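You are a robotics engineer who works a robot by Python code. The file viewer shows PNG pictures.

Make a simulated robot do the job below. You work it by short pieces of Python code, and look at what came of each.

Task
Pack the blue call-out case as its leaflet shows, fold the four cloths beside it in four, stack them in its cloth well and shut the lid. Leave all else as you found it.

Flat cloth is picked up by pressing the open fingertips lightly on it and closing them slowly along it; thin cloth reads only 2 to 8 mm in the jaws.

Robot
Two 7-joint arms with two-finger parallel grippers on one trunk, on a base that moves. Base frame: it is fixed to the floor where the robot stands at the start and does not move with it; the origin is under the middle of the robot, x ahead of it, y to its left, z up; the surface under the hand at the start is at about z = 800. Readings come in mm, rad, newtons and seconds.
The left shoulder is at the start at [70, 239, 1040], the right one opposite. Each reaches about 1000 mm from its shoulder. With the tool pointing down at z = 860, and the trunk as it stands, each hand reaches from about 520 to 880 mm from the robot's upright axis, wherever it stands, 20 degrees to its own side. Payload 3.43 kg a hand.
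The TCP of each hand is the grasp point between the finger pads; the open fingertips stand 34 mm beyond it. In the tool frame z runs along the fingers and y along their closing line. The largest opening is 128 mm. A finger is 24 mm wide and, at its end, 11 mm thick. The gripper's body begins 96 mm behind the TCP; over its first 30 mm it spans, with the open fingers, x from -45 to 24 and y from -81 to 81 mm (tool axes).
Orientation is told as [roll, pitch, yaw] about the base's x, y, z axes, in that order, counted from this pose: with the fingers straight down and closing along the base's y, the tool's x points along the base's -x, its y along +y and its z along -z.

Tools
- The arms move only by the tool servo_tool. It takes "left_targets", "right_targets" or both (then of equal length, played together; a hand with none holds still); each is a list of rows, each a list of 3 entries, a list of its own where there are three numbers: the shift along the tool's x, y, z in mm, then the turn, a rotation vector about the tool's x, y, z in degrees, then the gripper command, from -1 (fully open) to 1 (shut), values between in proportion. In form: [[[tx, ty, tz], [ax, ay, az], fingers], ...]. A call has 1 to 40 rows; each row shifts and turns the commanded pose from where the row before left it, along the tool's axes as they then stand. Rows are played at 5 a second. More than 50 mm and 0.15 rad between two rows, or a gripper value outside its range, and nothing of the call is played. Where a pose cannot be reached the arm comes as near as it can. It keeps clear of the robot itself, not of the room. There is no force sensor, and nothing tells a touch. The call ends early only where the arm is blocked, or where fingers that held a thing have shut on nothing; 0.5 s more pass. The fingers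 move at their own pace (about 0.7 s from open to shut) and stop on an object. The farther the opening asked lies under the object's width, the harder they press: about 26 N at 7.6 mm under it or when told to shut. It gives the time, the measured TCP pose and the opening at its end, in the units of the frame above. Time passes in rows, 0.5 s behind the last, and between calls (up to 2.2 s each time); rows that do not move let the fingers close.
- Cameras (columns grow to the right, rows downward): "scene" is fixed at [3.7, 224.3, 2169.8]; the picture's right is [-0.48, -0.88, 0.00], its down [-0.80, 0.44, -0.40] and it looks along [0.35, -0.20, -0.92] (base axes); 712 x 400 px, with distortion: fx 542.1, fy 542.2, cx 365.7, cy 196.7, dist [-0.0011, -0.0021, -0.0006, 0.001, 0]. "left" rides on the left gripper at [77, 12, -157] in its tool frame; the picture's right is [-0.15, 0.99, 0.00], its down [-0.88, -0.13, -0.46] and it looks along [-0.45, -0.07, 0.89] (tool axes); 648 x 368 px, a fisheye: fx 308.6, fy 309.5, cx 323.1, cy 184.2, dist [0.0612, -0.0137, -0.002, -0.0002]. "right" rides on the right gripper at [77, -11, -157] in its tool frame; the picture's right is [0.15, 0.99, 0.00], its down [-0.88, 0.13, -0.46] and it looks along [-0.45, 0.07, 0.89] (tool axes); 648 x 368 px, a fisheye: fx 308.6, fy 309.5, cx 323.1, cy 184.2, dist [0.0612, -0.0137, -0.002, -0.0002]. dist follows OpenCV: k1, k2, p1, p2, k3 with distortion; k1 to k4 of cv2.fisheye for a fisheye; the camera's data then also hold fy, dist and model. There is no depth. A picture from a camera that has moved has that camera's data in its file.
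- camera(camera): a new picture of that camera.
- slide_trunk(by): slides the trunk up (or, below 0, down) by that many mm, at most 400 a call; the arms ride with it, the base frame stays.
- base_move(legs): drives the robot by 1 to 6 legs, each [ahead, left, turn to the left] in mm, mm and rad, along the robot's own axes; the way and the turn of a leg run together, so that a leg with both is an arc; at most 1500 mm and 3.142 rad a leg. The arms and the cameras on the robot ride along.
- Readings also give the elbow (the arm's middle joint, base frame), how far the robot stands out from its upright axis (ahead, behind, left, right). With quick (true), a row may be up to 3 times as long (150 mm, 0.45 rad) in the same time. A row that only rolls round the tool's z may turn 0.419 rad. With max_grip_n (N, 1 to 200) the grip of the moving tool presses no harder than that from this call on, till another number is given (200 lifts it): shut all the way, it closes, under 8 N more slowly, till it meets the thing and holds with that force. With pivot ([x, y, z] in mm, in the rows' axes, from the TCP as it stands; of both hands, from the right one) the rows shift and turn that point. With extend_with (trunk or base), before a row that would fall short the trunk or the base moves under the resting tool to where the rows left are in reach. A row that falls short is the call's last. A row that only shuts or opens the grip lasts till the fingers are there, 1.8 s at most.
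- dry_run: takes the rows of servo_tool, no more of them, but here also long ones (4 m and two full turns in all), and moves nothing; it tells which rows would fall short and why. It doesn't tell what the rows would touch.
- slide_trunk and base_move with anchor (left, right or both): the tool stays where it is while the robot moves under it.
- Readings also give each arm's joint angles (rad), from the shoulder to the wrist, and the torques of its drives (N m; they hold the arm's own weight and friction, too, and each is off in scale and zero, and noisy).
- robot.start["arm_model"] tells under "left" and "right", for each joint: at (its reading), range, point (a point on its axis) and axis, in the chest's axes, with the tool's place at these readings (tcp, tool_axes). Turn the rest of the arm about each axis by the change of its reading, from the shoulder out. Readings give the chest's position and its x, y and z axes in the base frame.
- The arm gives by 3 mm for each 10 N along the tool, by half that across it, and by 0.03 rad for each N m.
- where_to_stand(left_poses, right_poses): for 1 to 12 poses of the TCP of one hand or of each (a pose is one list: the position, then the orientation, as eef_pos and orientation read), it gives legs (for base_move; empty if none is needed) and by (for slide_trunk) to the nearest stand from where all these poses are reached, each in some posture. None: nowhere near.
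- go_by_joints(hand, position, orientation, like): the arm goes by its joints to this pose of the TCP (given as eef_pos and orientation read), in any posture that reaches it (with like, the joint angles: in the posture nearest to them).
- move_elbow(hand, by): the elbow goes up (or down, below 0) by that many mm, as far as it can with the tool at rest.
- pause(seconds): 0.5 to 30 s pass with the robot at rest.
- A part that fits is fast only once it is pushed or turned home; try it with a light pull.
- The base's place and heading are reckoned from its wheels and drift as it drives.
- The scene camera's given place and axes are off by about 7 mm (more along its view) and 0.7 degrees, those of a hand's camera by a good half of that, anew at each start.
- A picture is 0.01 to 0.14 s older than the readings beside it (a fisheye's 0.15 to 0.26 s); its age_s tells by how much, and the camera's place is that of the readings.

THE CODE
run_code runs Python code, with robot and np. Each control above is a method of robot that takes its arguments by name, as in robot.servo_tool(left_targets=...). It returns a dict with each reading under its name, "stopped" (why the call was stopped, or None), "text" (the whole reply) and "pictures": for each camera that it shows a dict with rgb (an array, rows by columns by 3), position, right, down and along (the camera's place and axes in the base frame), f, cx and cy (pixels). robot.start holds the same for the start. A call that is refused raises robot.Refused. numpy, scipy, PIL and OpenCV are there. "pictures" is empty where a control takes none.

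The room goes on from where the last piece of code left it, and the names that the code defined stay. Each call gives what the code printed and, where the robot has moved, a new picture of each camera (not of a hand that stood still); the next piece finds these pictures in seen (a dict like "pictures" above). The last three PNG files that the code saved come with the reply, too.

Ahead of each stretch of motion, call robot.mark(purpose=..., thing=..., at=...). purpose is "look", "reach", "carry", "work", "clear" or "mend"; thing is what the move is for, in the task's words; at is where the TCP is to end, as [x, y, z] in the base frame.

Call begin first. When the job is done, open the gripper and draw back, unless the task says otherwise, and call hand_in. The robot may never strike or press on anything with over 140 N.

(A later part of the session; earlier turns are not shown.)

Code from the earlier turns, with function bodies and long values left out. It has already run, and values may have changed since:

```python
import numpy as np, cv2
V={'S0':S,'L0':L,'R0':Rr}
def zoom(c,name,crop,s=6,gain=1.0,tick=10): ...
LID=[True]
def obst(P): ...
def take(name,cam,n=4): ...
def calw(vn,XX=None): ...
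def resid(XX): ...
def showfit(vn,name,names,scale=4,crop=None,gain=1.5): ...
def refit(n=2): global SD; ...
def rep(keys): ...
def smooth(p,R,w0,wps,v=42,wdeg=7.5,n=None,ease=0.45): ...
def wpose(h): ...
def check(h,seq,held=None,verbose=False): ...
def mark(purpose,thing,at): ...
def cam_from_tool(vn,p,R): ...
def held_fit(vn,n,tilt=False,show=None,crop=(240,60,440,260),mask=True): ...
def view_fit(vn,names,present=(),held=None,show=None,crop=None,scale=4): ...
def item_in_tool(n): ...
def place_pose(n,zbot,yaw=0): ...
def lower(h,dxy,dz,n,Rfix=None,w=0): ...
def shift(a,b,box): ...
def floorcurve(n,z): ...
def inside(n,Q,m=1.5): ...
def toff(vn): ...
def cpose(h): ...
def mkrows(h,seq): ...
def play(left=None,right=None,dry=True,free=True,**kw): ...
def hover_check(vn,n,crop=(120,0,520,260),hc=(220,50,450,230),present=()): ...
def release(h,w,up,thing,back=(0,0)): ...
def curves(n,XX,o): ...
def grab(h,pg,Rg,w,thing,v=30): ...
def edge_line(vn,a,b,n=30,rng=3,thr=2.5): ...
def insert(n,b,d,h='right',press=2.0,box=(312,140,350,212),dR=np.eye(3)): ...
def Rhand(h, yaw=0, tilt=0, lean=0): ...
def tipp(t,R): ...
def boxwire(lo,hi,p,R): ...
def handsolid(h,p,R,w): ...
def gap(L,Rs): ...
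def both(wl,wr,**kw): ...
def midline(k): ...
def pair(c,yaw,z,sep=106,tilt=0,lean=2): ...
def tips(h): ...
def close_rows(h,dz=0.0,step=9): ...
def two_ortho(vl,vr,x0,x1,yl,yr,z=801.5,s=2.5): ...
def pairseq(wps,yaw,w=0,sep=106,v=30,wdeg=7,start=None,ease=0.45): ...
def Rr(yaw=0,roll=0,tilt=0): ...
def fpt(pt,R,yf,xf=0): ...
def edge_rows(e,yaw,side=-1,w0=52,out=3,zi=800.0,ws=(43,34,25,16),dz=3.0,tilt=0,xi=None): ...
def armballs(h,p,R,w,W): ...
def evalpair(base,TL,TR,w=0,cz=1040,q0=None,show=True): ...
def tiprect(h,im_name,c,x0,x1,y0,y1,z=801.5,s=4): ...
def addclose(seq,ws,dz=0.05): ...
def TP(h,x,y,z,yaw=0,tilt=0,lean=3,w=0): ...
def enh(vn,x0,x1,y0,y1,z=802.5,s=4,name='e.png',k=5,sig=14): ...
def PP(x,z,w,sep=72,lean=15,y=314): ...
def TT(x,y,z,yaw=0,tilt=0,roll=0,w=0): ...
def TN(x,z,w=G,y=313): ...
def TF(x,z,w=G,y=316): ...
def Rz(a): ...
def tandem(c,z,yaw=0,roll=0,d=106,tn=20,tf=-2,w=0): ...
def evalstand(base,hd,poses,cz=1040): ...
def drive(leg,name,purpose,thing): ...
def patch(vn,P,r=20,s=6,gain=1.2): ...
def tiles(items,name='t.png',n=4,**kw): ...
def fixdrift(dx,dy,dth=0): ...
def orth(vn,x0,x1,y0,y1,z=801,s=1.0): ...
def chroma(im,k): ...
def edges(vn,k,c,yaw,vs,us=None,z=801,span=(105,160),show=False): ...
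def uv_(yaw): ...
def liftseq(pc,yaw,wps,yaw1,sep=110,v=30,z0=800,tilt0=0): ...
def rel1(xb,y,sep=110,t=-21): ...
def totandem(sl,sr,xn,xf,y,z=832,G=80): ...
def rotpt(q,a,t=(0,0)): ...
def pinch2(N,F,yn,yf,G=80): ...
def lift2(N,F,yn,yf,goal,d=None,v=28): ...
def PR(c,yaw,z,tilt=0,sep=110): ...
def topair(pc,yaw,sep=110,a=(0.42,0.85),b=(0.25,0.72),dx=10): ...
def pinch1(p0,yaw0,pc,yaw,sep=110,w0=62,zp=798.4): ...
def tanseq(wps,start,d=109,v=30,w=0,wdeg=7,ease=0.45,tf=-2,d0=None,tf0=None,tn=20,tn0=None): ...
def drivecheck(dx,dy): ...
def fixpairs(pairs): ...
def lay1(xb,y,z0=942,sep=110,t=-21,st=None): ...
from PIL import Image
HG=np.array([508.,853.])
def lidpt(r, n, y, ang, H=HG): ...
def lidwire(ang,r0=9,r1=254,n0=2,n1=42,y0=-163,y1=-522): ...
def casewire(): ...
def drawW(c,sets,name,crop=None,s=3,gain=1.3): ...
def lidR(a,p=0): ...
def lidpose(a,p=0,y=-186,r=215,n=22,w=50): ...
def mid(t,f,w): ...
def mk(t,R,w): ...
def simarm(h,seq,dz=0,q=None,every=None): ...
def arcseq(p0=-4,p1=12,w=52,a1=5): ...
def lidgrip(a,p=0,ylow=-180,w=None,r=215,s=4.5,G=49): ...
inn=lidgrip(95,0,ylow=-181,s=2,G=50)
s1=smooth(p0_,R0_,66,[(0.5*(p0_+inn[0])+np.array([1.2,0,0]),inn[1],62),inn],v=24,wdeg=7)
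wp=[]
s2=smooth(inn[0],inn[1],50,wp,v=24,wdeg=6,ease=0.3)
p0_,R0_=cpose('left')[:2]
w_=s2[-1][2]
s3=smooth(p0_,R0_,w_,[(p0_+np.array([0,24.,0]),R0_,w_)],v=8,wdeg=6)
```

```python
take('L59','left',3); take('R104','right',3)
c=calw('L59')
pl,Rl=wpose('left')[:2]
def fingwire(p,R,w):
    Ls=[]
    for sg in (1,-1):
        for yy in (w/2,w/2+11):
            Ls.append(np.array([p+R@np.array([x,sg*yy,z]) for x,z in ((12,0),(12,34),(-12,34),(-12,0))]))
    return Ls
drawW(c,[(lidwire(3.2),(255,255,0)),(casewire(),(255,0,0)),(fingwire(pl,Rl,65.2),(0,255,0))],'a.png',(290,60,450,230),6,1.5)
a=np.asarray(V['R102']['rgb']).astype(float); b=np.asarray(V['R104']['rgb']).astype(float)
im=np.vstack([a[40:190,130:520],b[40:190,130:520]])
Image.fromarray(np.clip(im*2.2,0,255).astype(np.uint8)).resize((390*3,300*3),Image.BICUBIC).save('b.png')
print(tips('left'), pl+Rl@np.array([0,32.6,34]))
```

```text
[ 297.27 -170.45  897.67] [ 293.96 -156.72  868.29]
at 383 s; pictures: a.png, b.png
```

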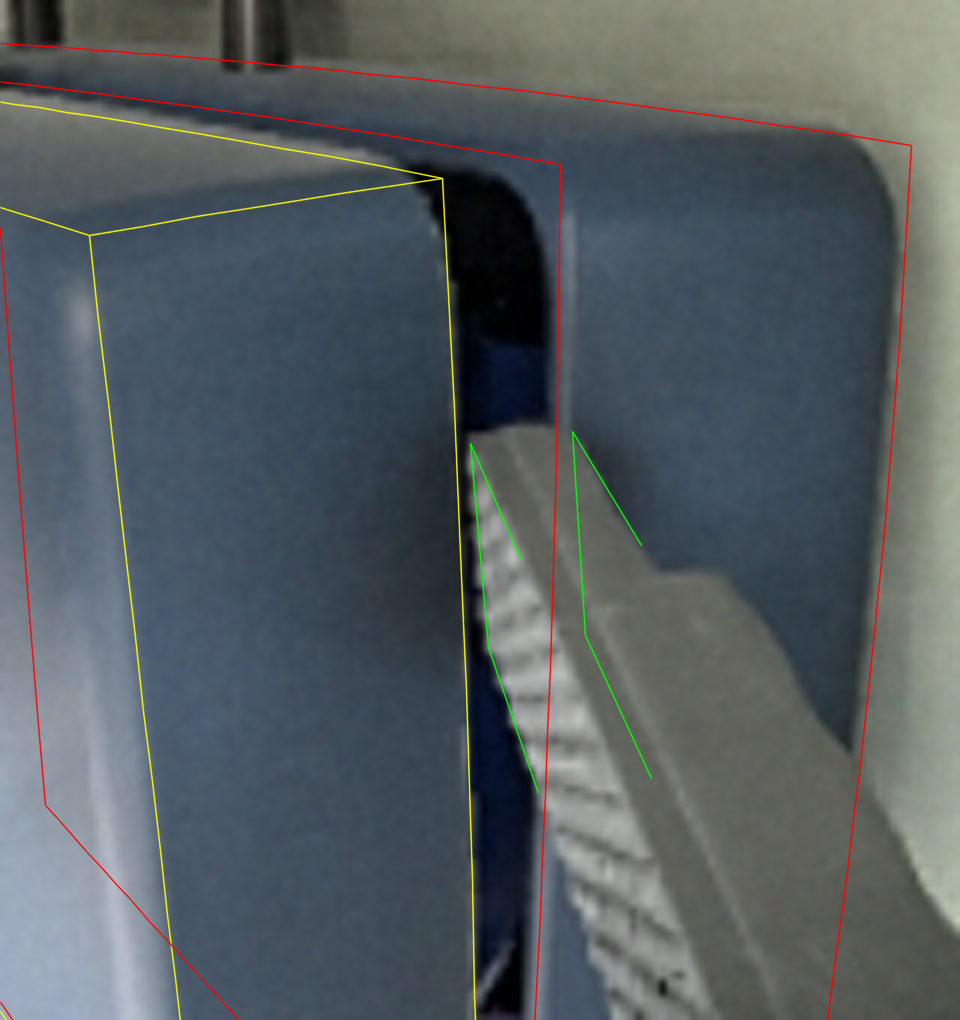

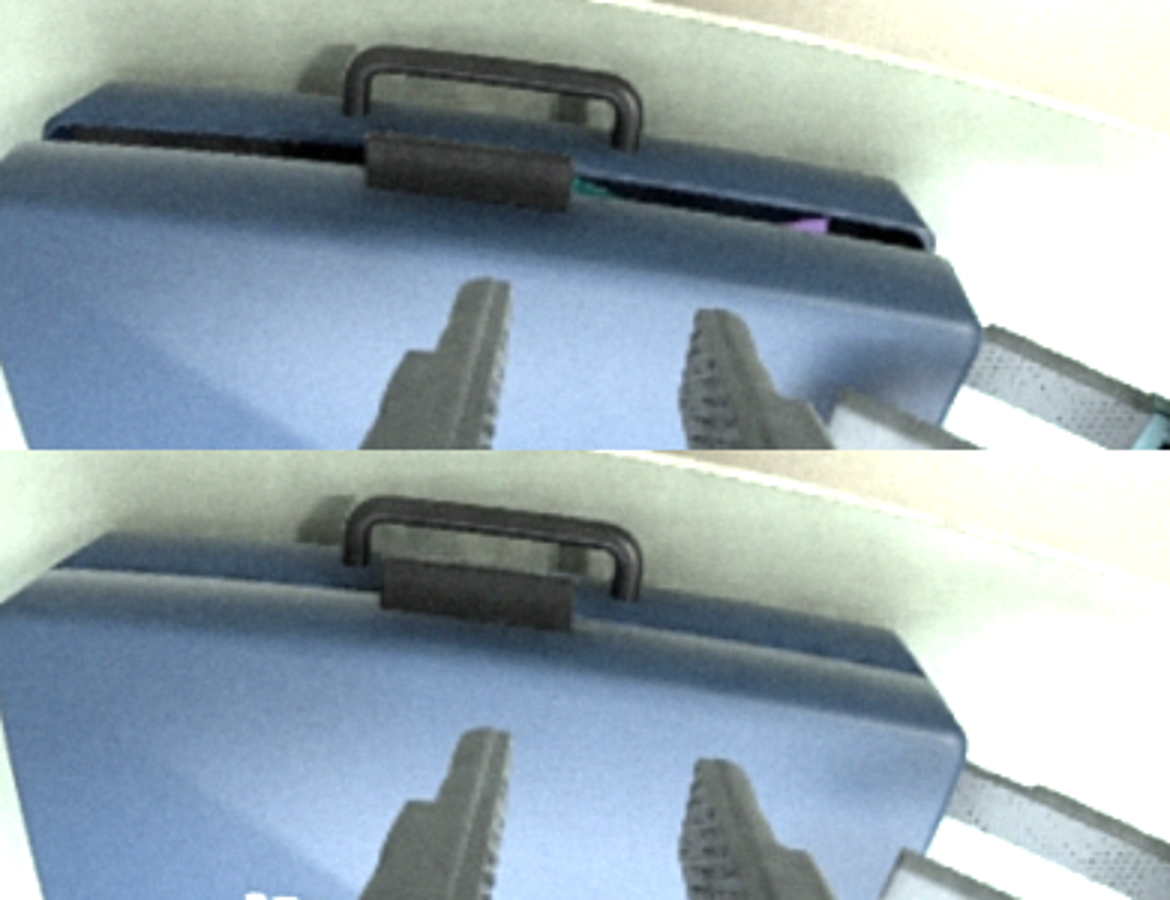

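```python
p0_,R0_=cpose('left')[:2]
s3=[(p0_+np.array([0,d,0]),R0_,w_) for d in (4,8)]
mark('work','lid',s3[-1][0])
r=play(left=s3)
take('R105','right',3); take('L60','left',3); take('S50','scene',3)
pl,Rl=wpose('left')[:2]
drawW(calw('L60'),[(lidwire(0),(255,255,0)),(casewire(),(255,0,0)),(fingwire(pl,Rl,65.2),(0,255,0))],'a.png',(200,20,500,280),4,1.3)
zoom(V['L60'],'z1.png',(200,20,500,280),4,1.6)
print(tips('left'))
```

```text
left t 383.5 stopped None at [ 298.65 -131.62  911.  ] err [ 0.18 -0.76 -0.08] rot err [-0.07  0.    0.  ] w 65.2 elbow [220.0, 390.0, 939.0] q [1.253, 0.691, -1.244, 2.145, -1.395, 0.698, -1.792]
[ 297.03 -162.46  896.77]
at 384 s; pictures: scene, left, a.png, z1.png
```

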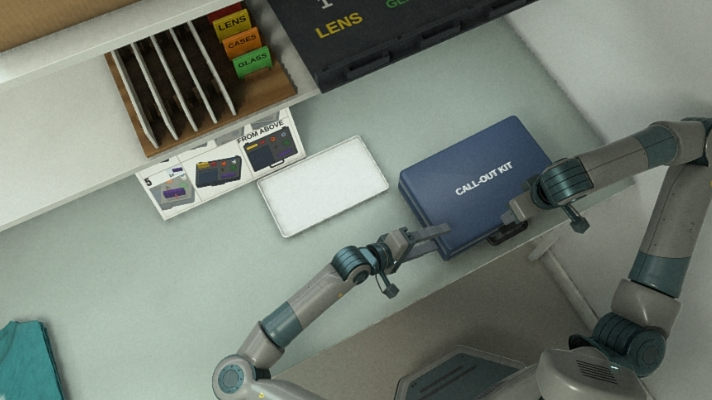

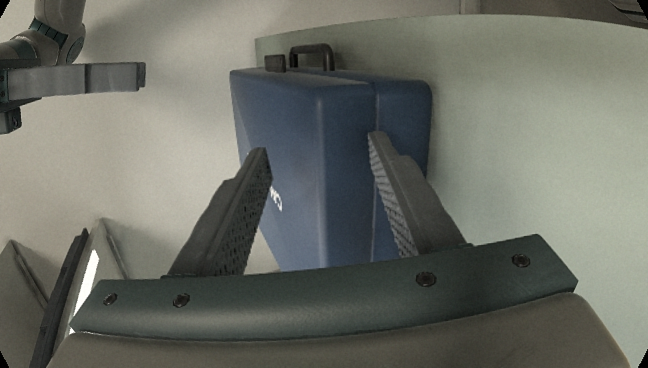

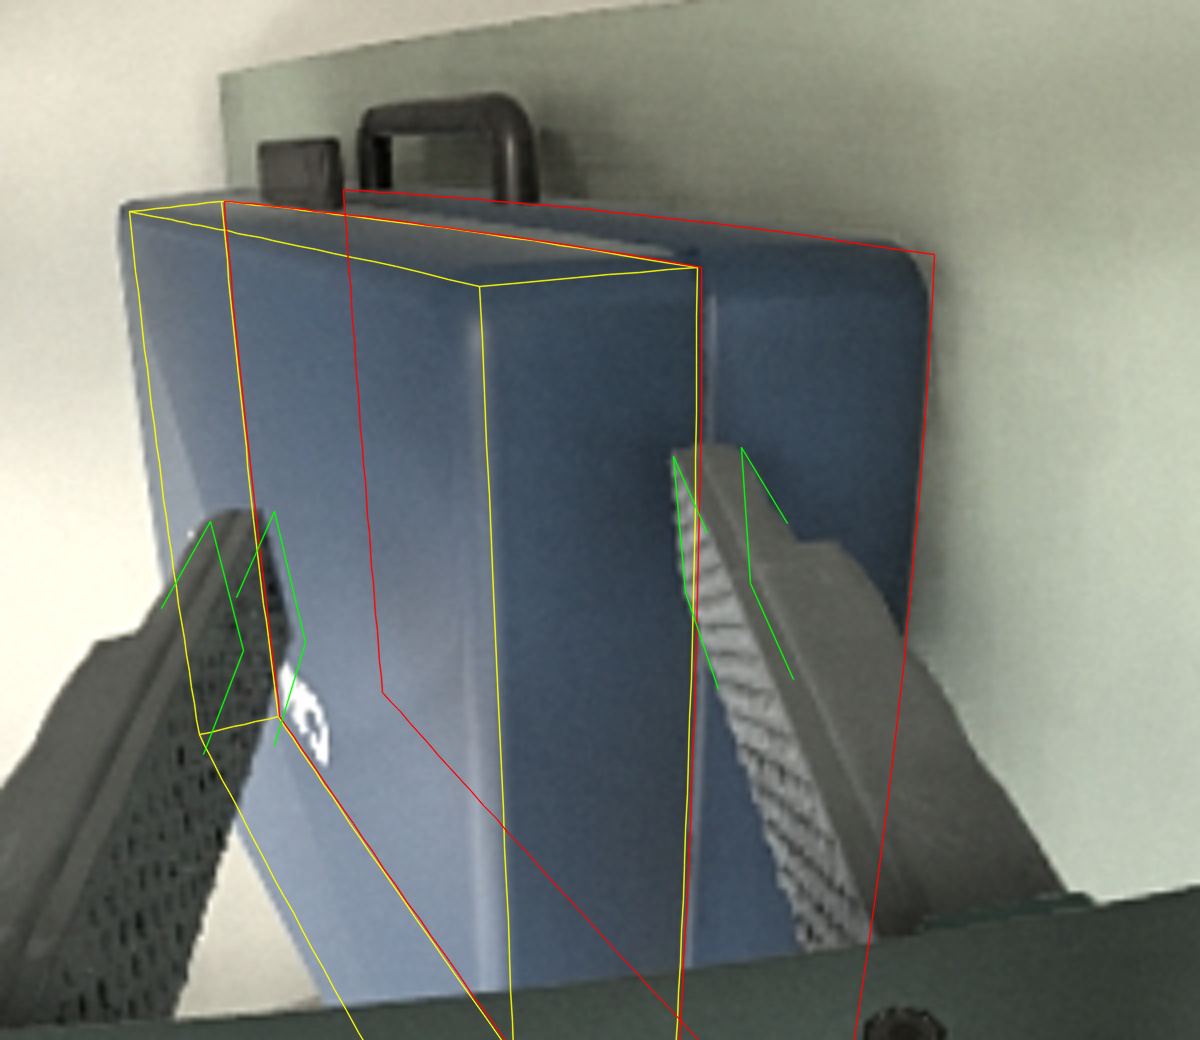

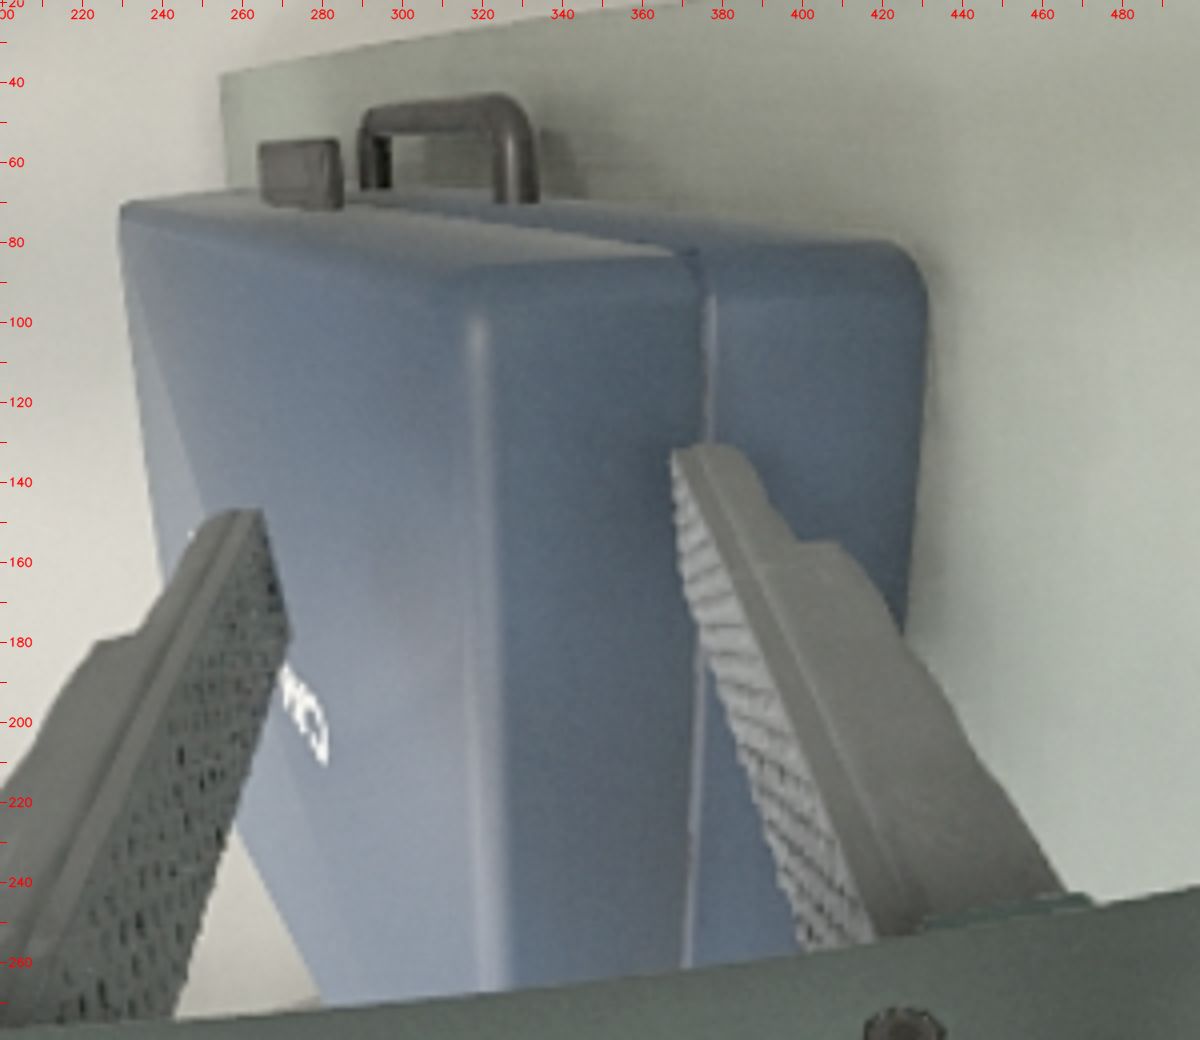

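```python
p0_,R0_=cpose('left')[:2]
pr0,Rr0=cpose('right')[:2]
wl=[mk((299,-135,915),lidR(5,28),72),mk((305,-70,1010),lidR(2,42),128)]
wr=[(pr0+np.array([-3,0,8.]),Rr0,60),(pr0+np.array([-10,0,35.]),Rr0,128)]
L,Rs=both(wl,wr,v=35,wdeg=6)
print(len(L),gap(L,Rs)); check('left',L); check('right',Rs)
out,mg=simarm('left',L,0,every=2); print(mg)
for s in L: print(np.round(s[0]+34*s[1][:,2]+s[2]/2*s[1][:,1]),np.round(s[0]+34*s[1][:,2]-s[2]/2*s[1][:,1]))
mark('clear','lid',L[-1][0])
r=play(left=L,right=Rs)
take('R106','right',3); take('L61','left',3); take('S51','scene',3)
zoom(V['L61'],'z1.png',(150,0,500,280),3.2,1.5)
zoom(V['R106'],'z2.png',(120,30,500,260),3,1.7)
a=np.asarray(V['S0']['rgb']); b=np.asarray(V['S51']['rgb'])
Image.fromarray(np.vstack([a,b]).astype(np.uint8)).resize((1068,1200),Image.BICUBIC).save('a.png')
```

```text
6 120.18419474672446
left clear {'shelf': 211, 'wall': 586, 'leaf': 368, 'rim': 38} ikerr 0.0 end q [ 1.6   0.77 -1.15  2.07 -1.12  1.13 -1.78] elbow [ 217.  416. 1060.]
right clear {'shelf': 315, 'wall': 62, 'leaf': 562, 'rim': 163} ikerr 0.0 end q [ 2.25  0.84 -1.47  2.23 -1.01  1.72 -1.69] elbow [ 111. -634. 1234.]
   [ 1.28  0.71 -1.23  2.14 -1.36  0.74 -1.81] 0.0 [218. 400. 950.] [269. 302. 972.] [ 308.   83. 1027.]
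   [ 1.42  0.77 -1.18  2.13 -1.24  0.92 -1.81] 0.0 [ 213.  419. 1001.] [ 265.  326. 1035.] [ 309.  111. 1102.]
   [ 1.57  0.77 -1.16  2.08 -1.15  1.09 -1.79] 0.0 [ 215.  419. 1051.] [ 266.  329. 1095.] [ 310.  119. 1176.]
   [ 1.6   0.76 -1.16  2.06 -1.13  1.13 -1.78] 0.0 [ 216.  416. 1061.] [ 267.  327. 1107.] [ 310.  118. 1191.]
0.3676500499041033
[ 295. -130.  876.] [ 301. -161.  937.]
[ 298. -102.  894.] [ 303. -141.  961.]
[300. -76. 915.] [ 304. -126.  990.]
[302. -51. 936.] [ 305. -116. 1021.]
[303. -34. 954.] [ 306. -113. 1046.]
[303. -27. 962.] [ 307. -113. 1058.]
left t 385.2 stopped None at [ 305.26  -44.6  1033.  ] err [-0.53  0.13  0.26] rot err [-0.01  0.01  0.22] w 127.9 elbow [213.0, 417.0, 1063.0] q [1.604, 0.768, -1.15, 2.077, -1.129, 1.126, -1.772]
right t 385.2 stopped None at [ 219.09 -298.91 1081.2 ] err [-0.13  1.08  0.62] rot err [0.03 0.14 0.  ] w 127.9 elbow [107.0, -633.0, 1238.0] q [2.258, 0.838, -1.482, 2.231, -1.005, 1.719, -1.689]
at 385 s; pictures: scene, right, left, z1.png, z2.png, a.png
```

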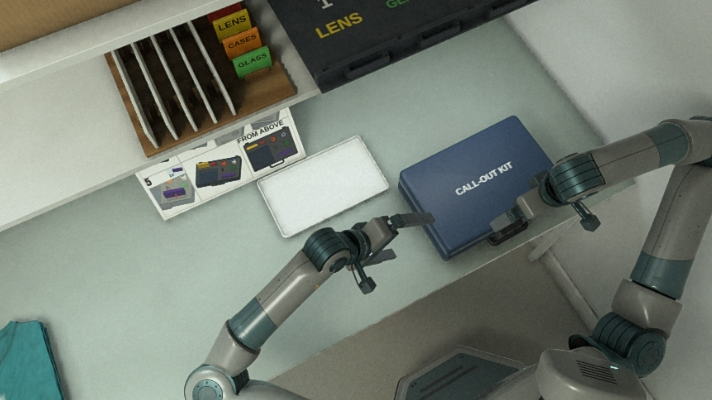

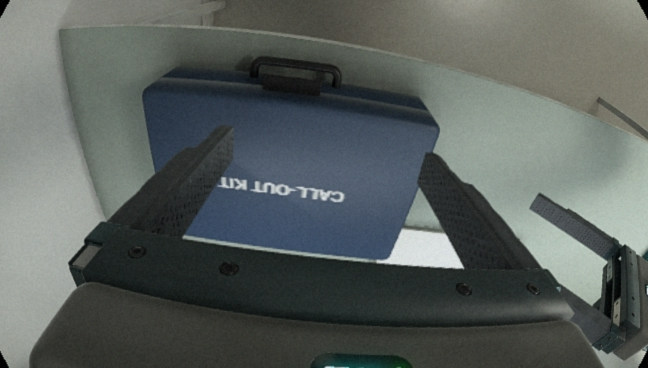

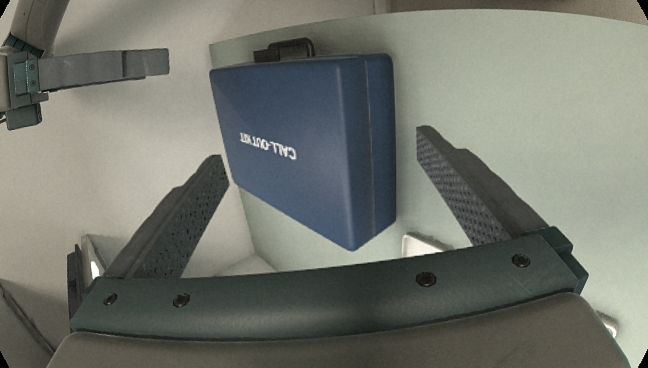

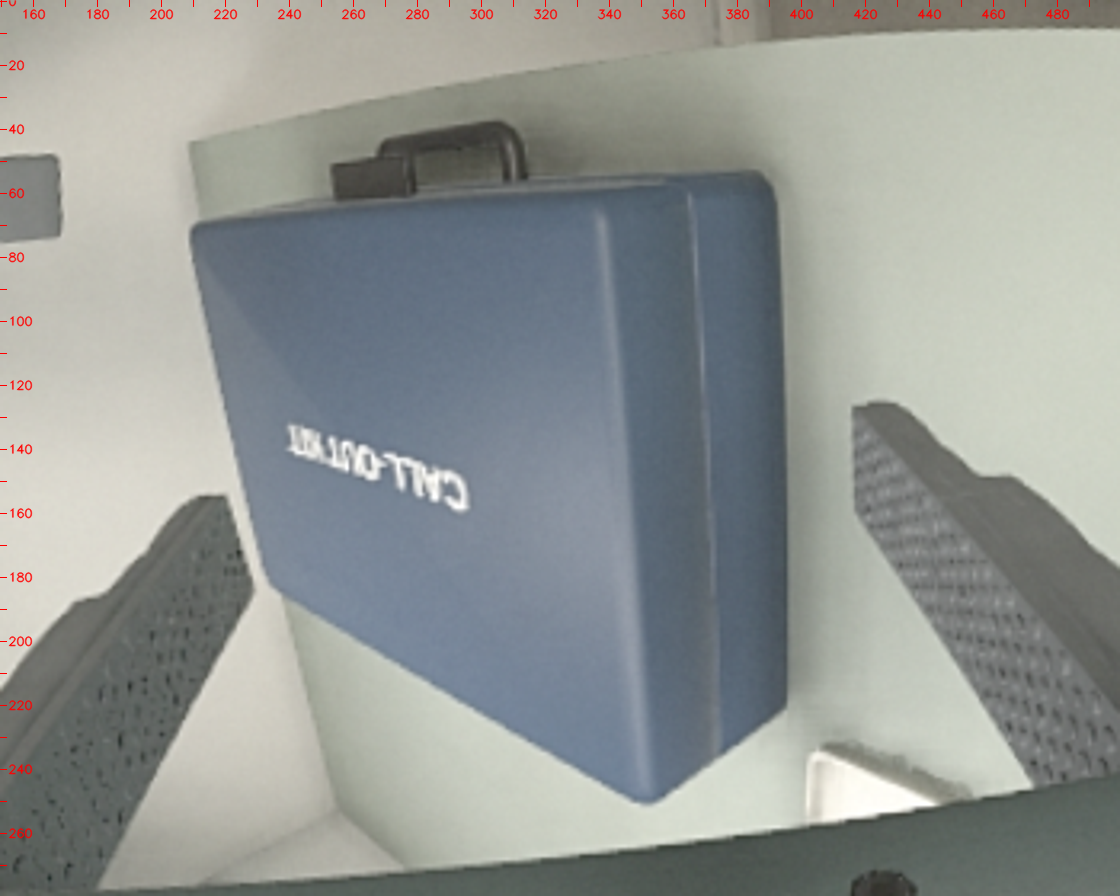

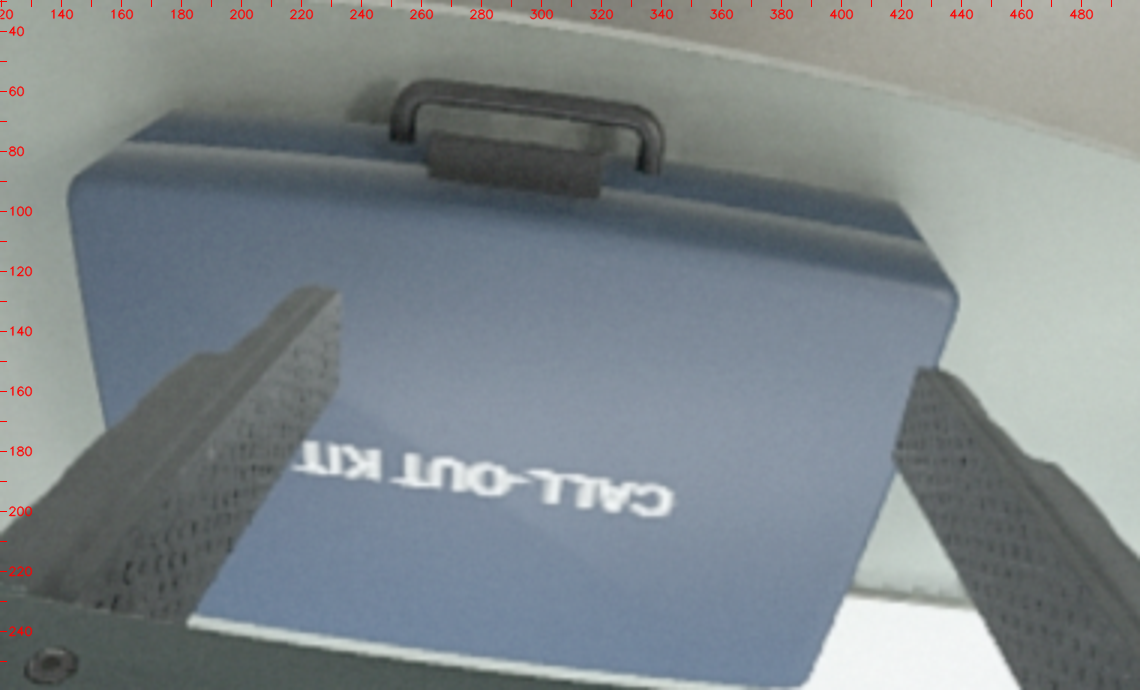

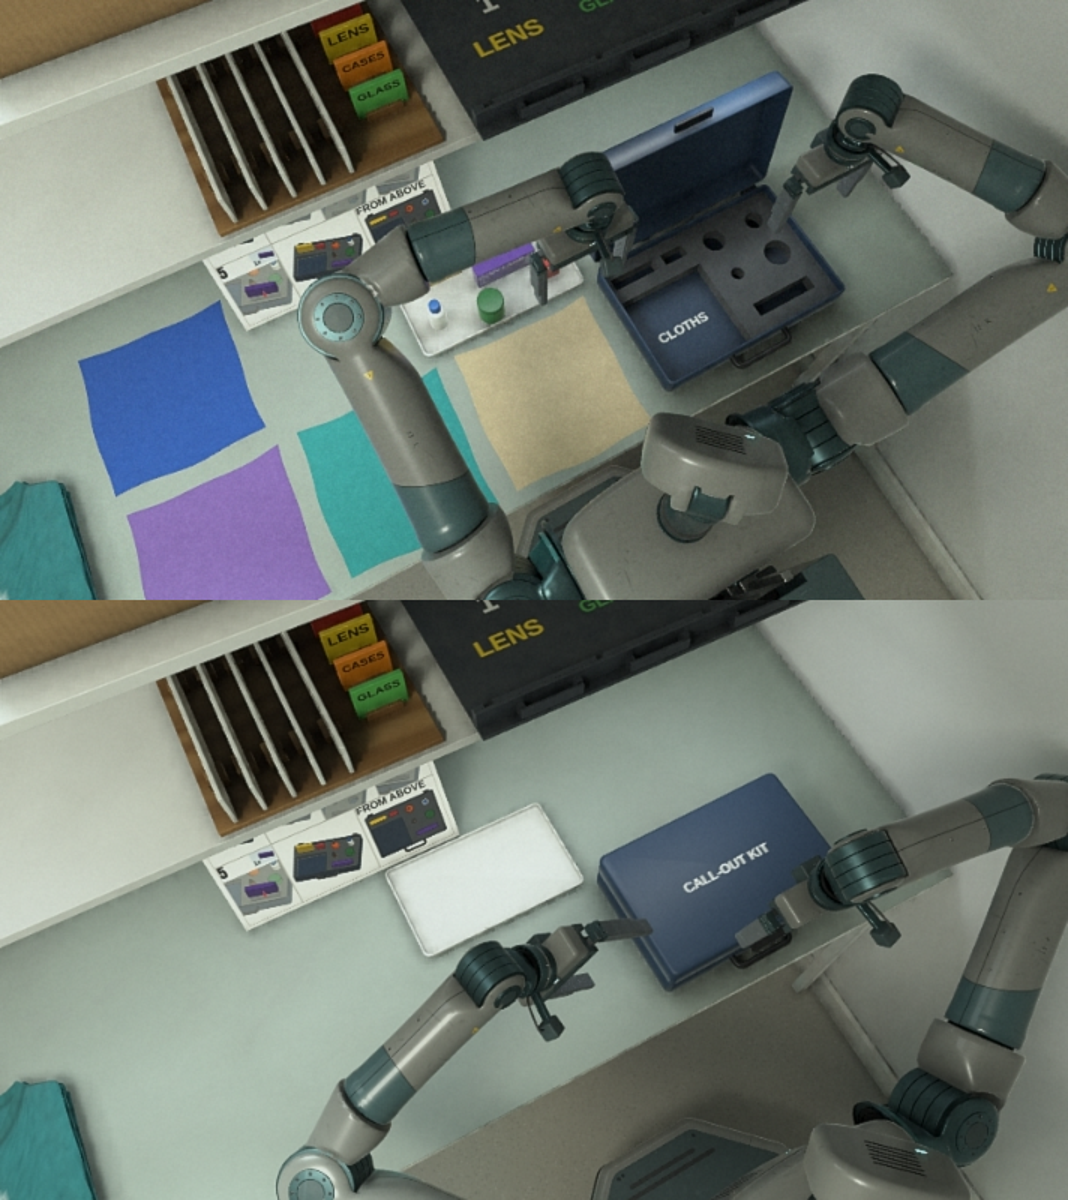

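Request:
hand_in()

```text
Handed in.
```

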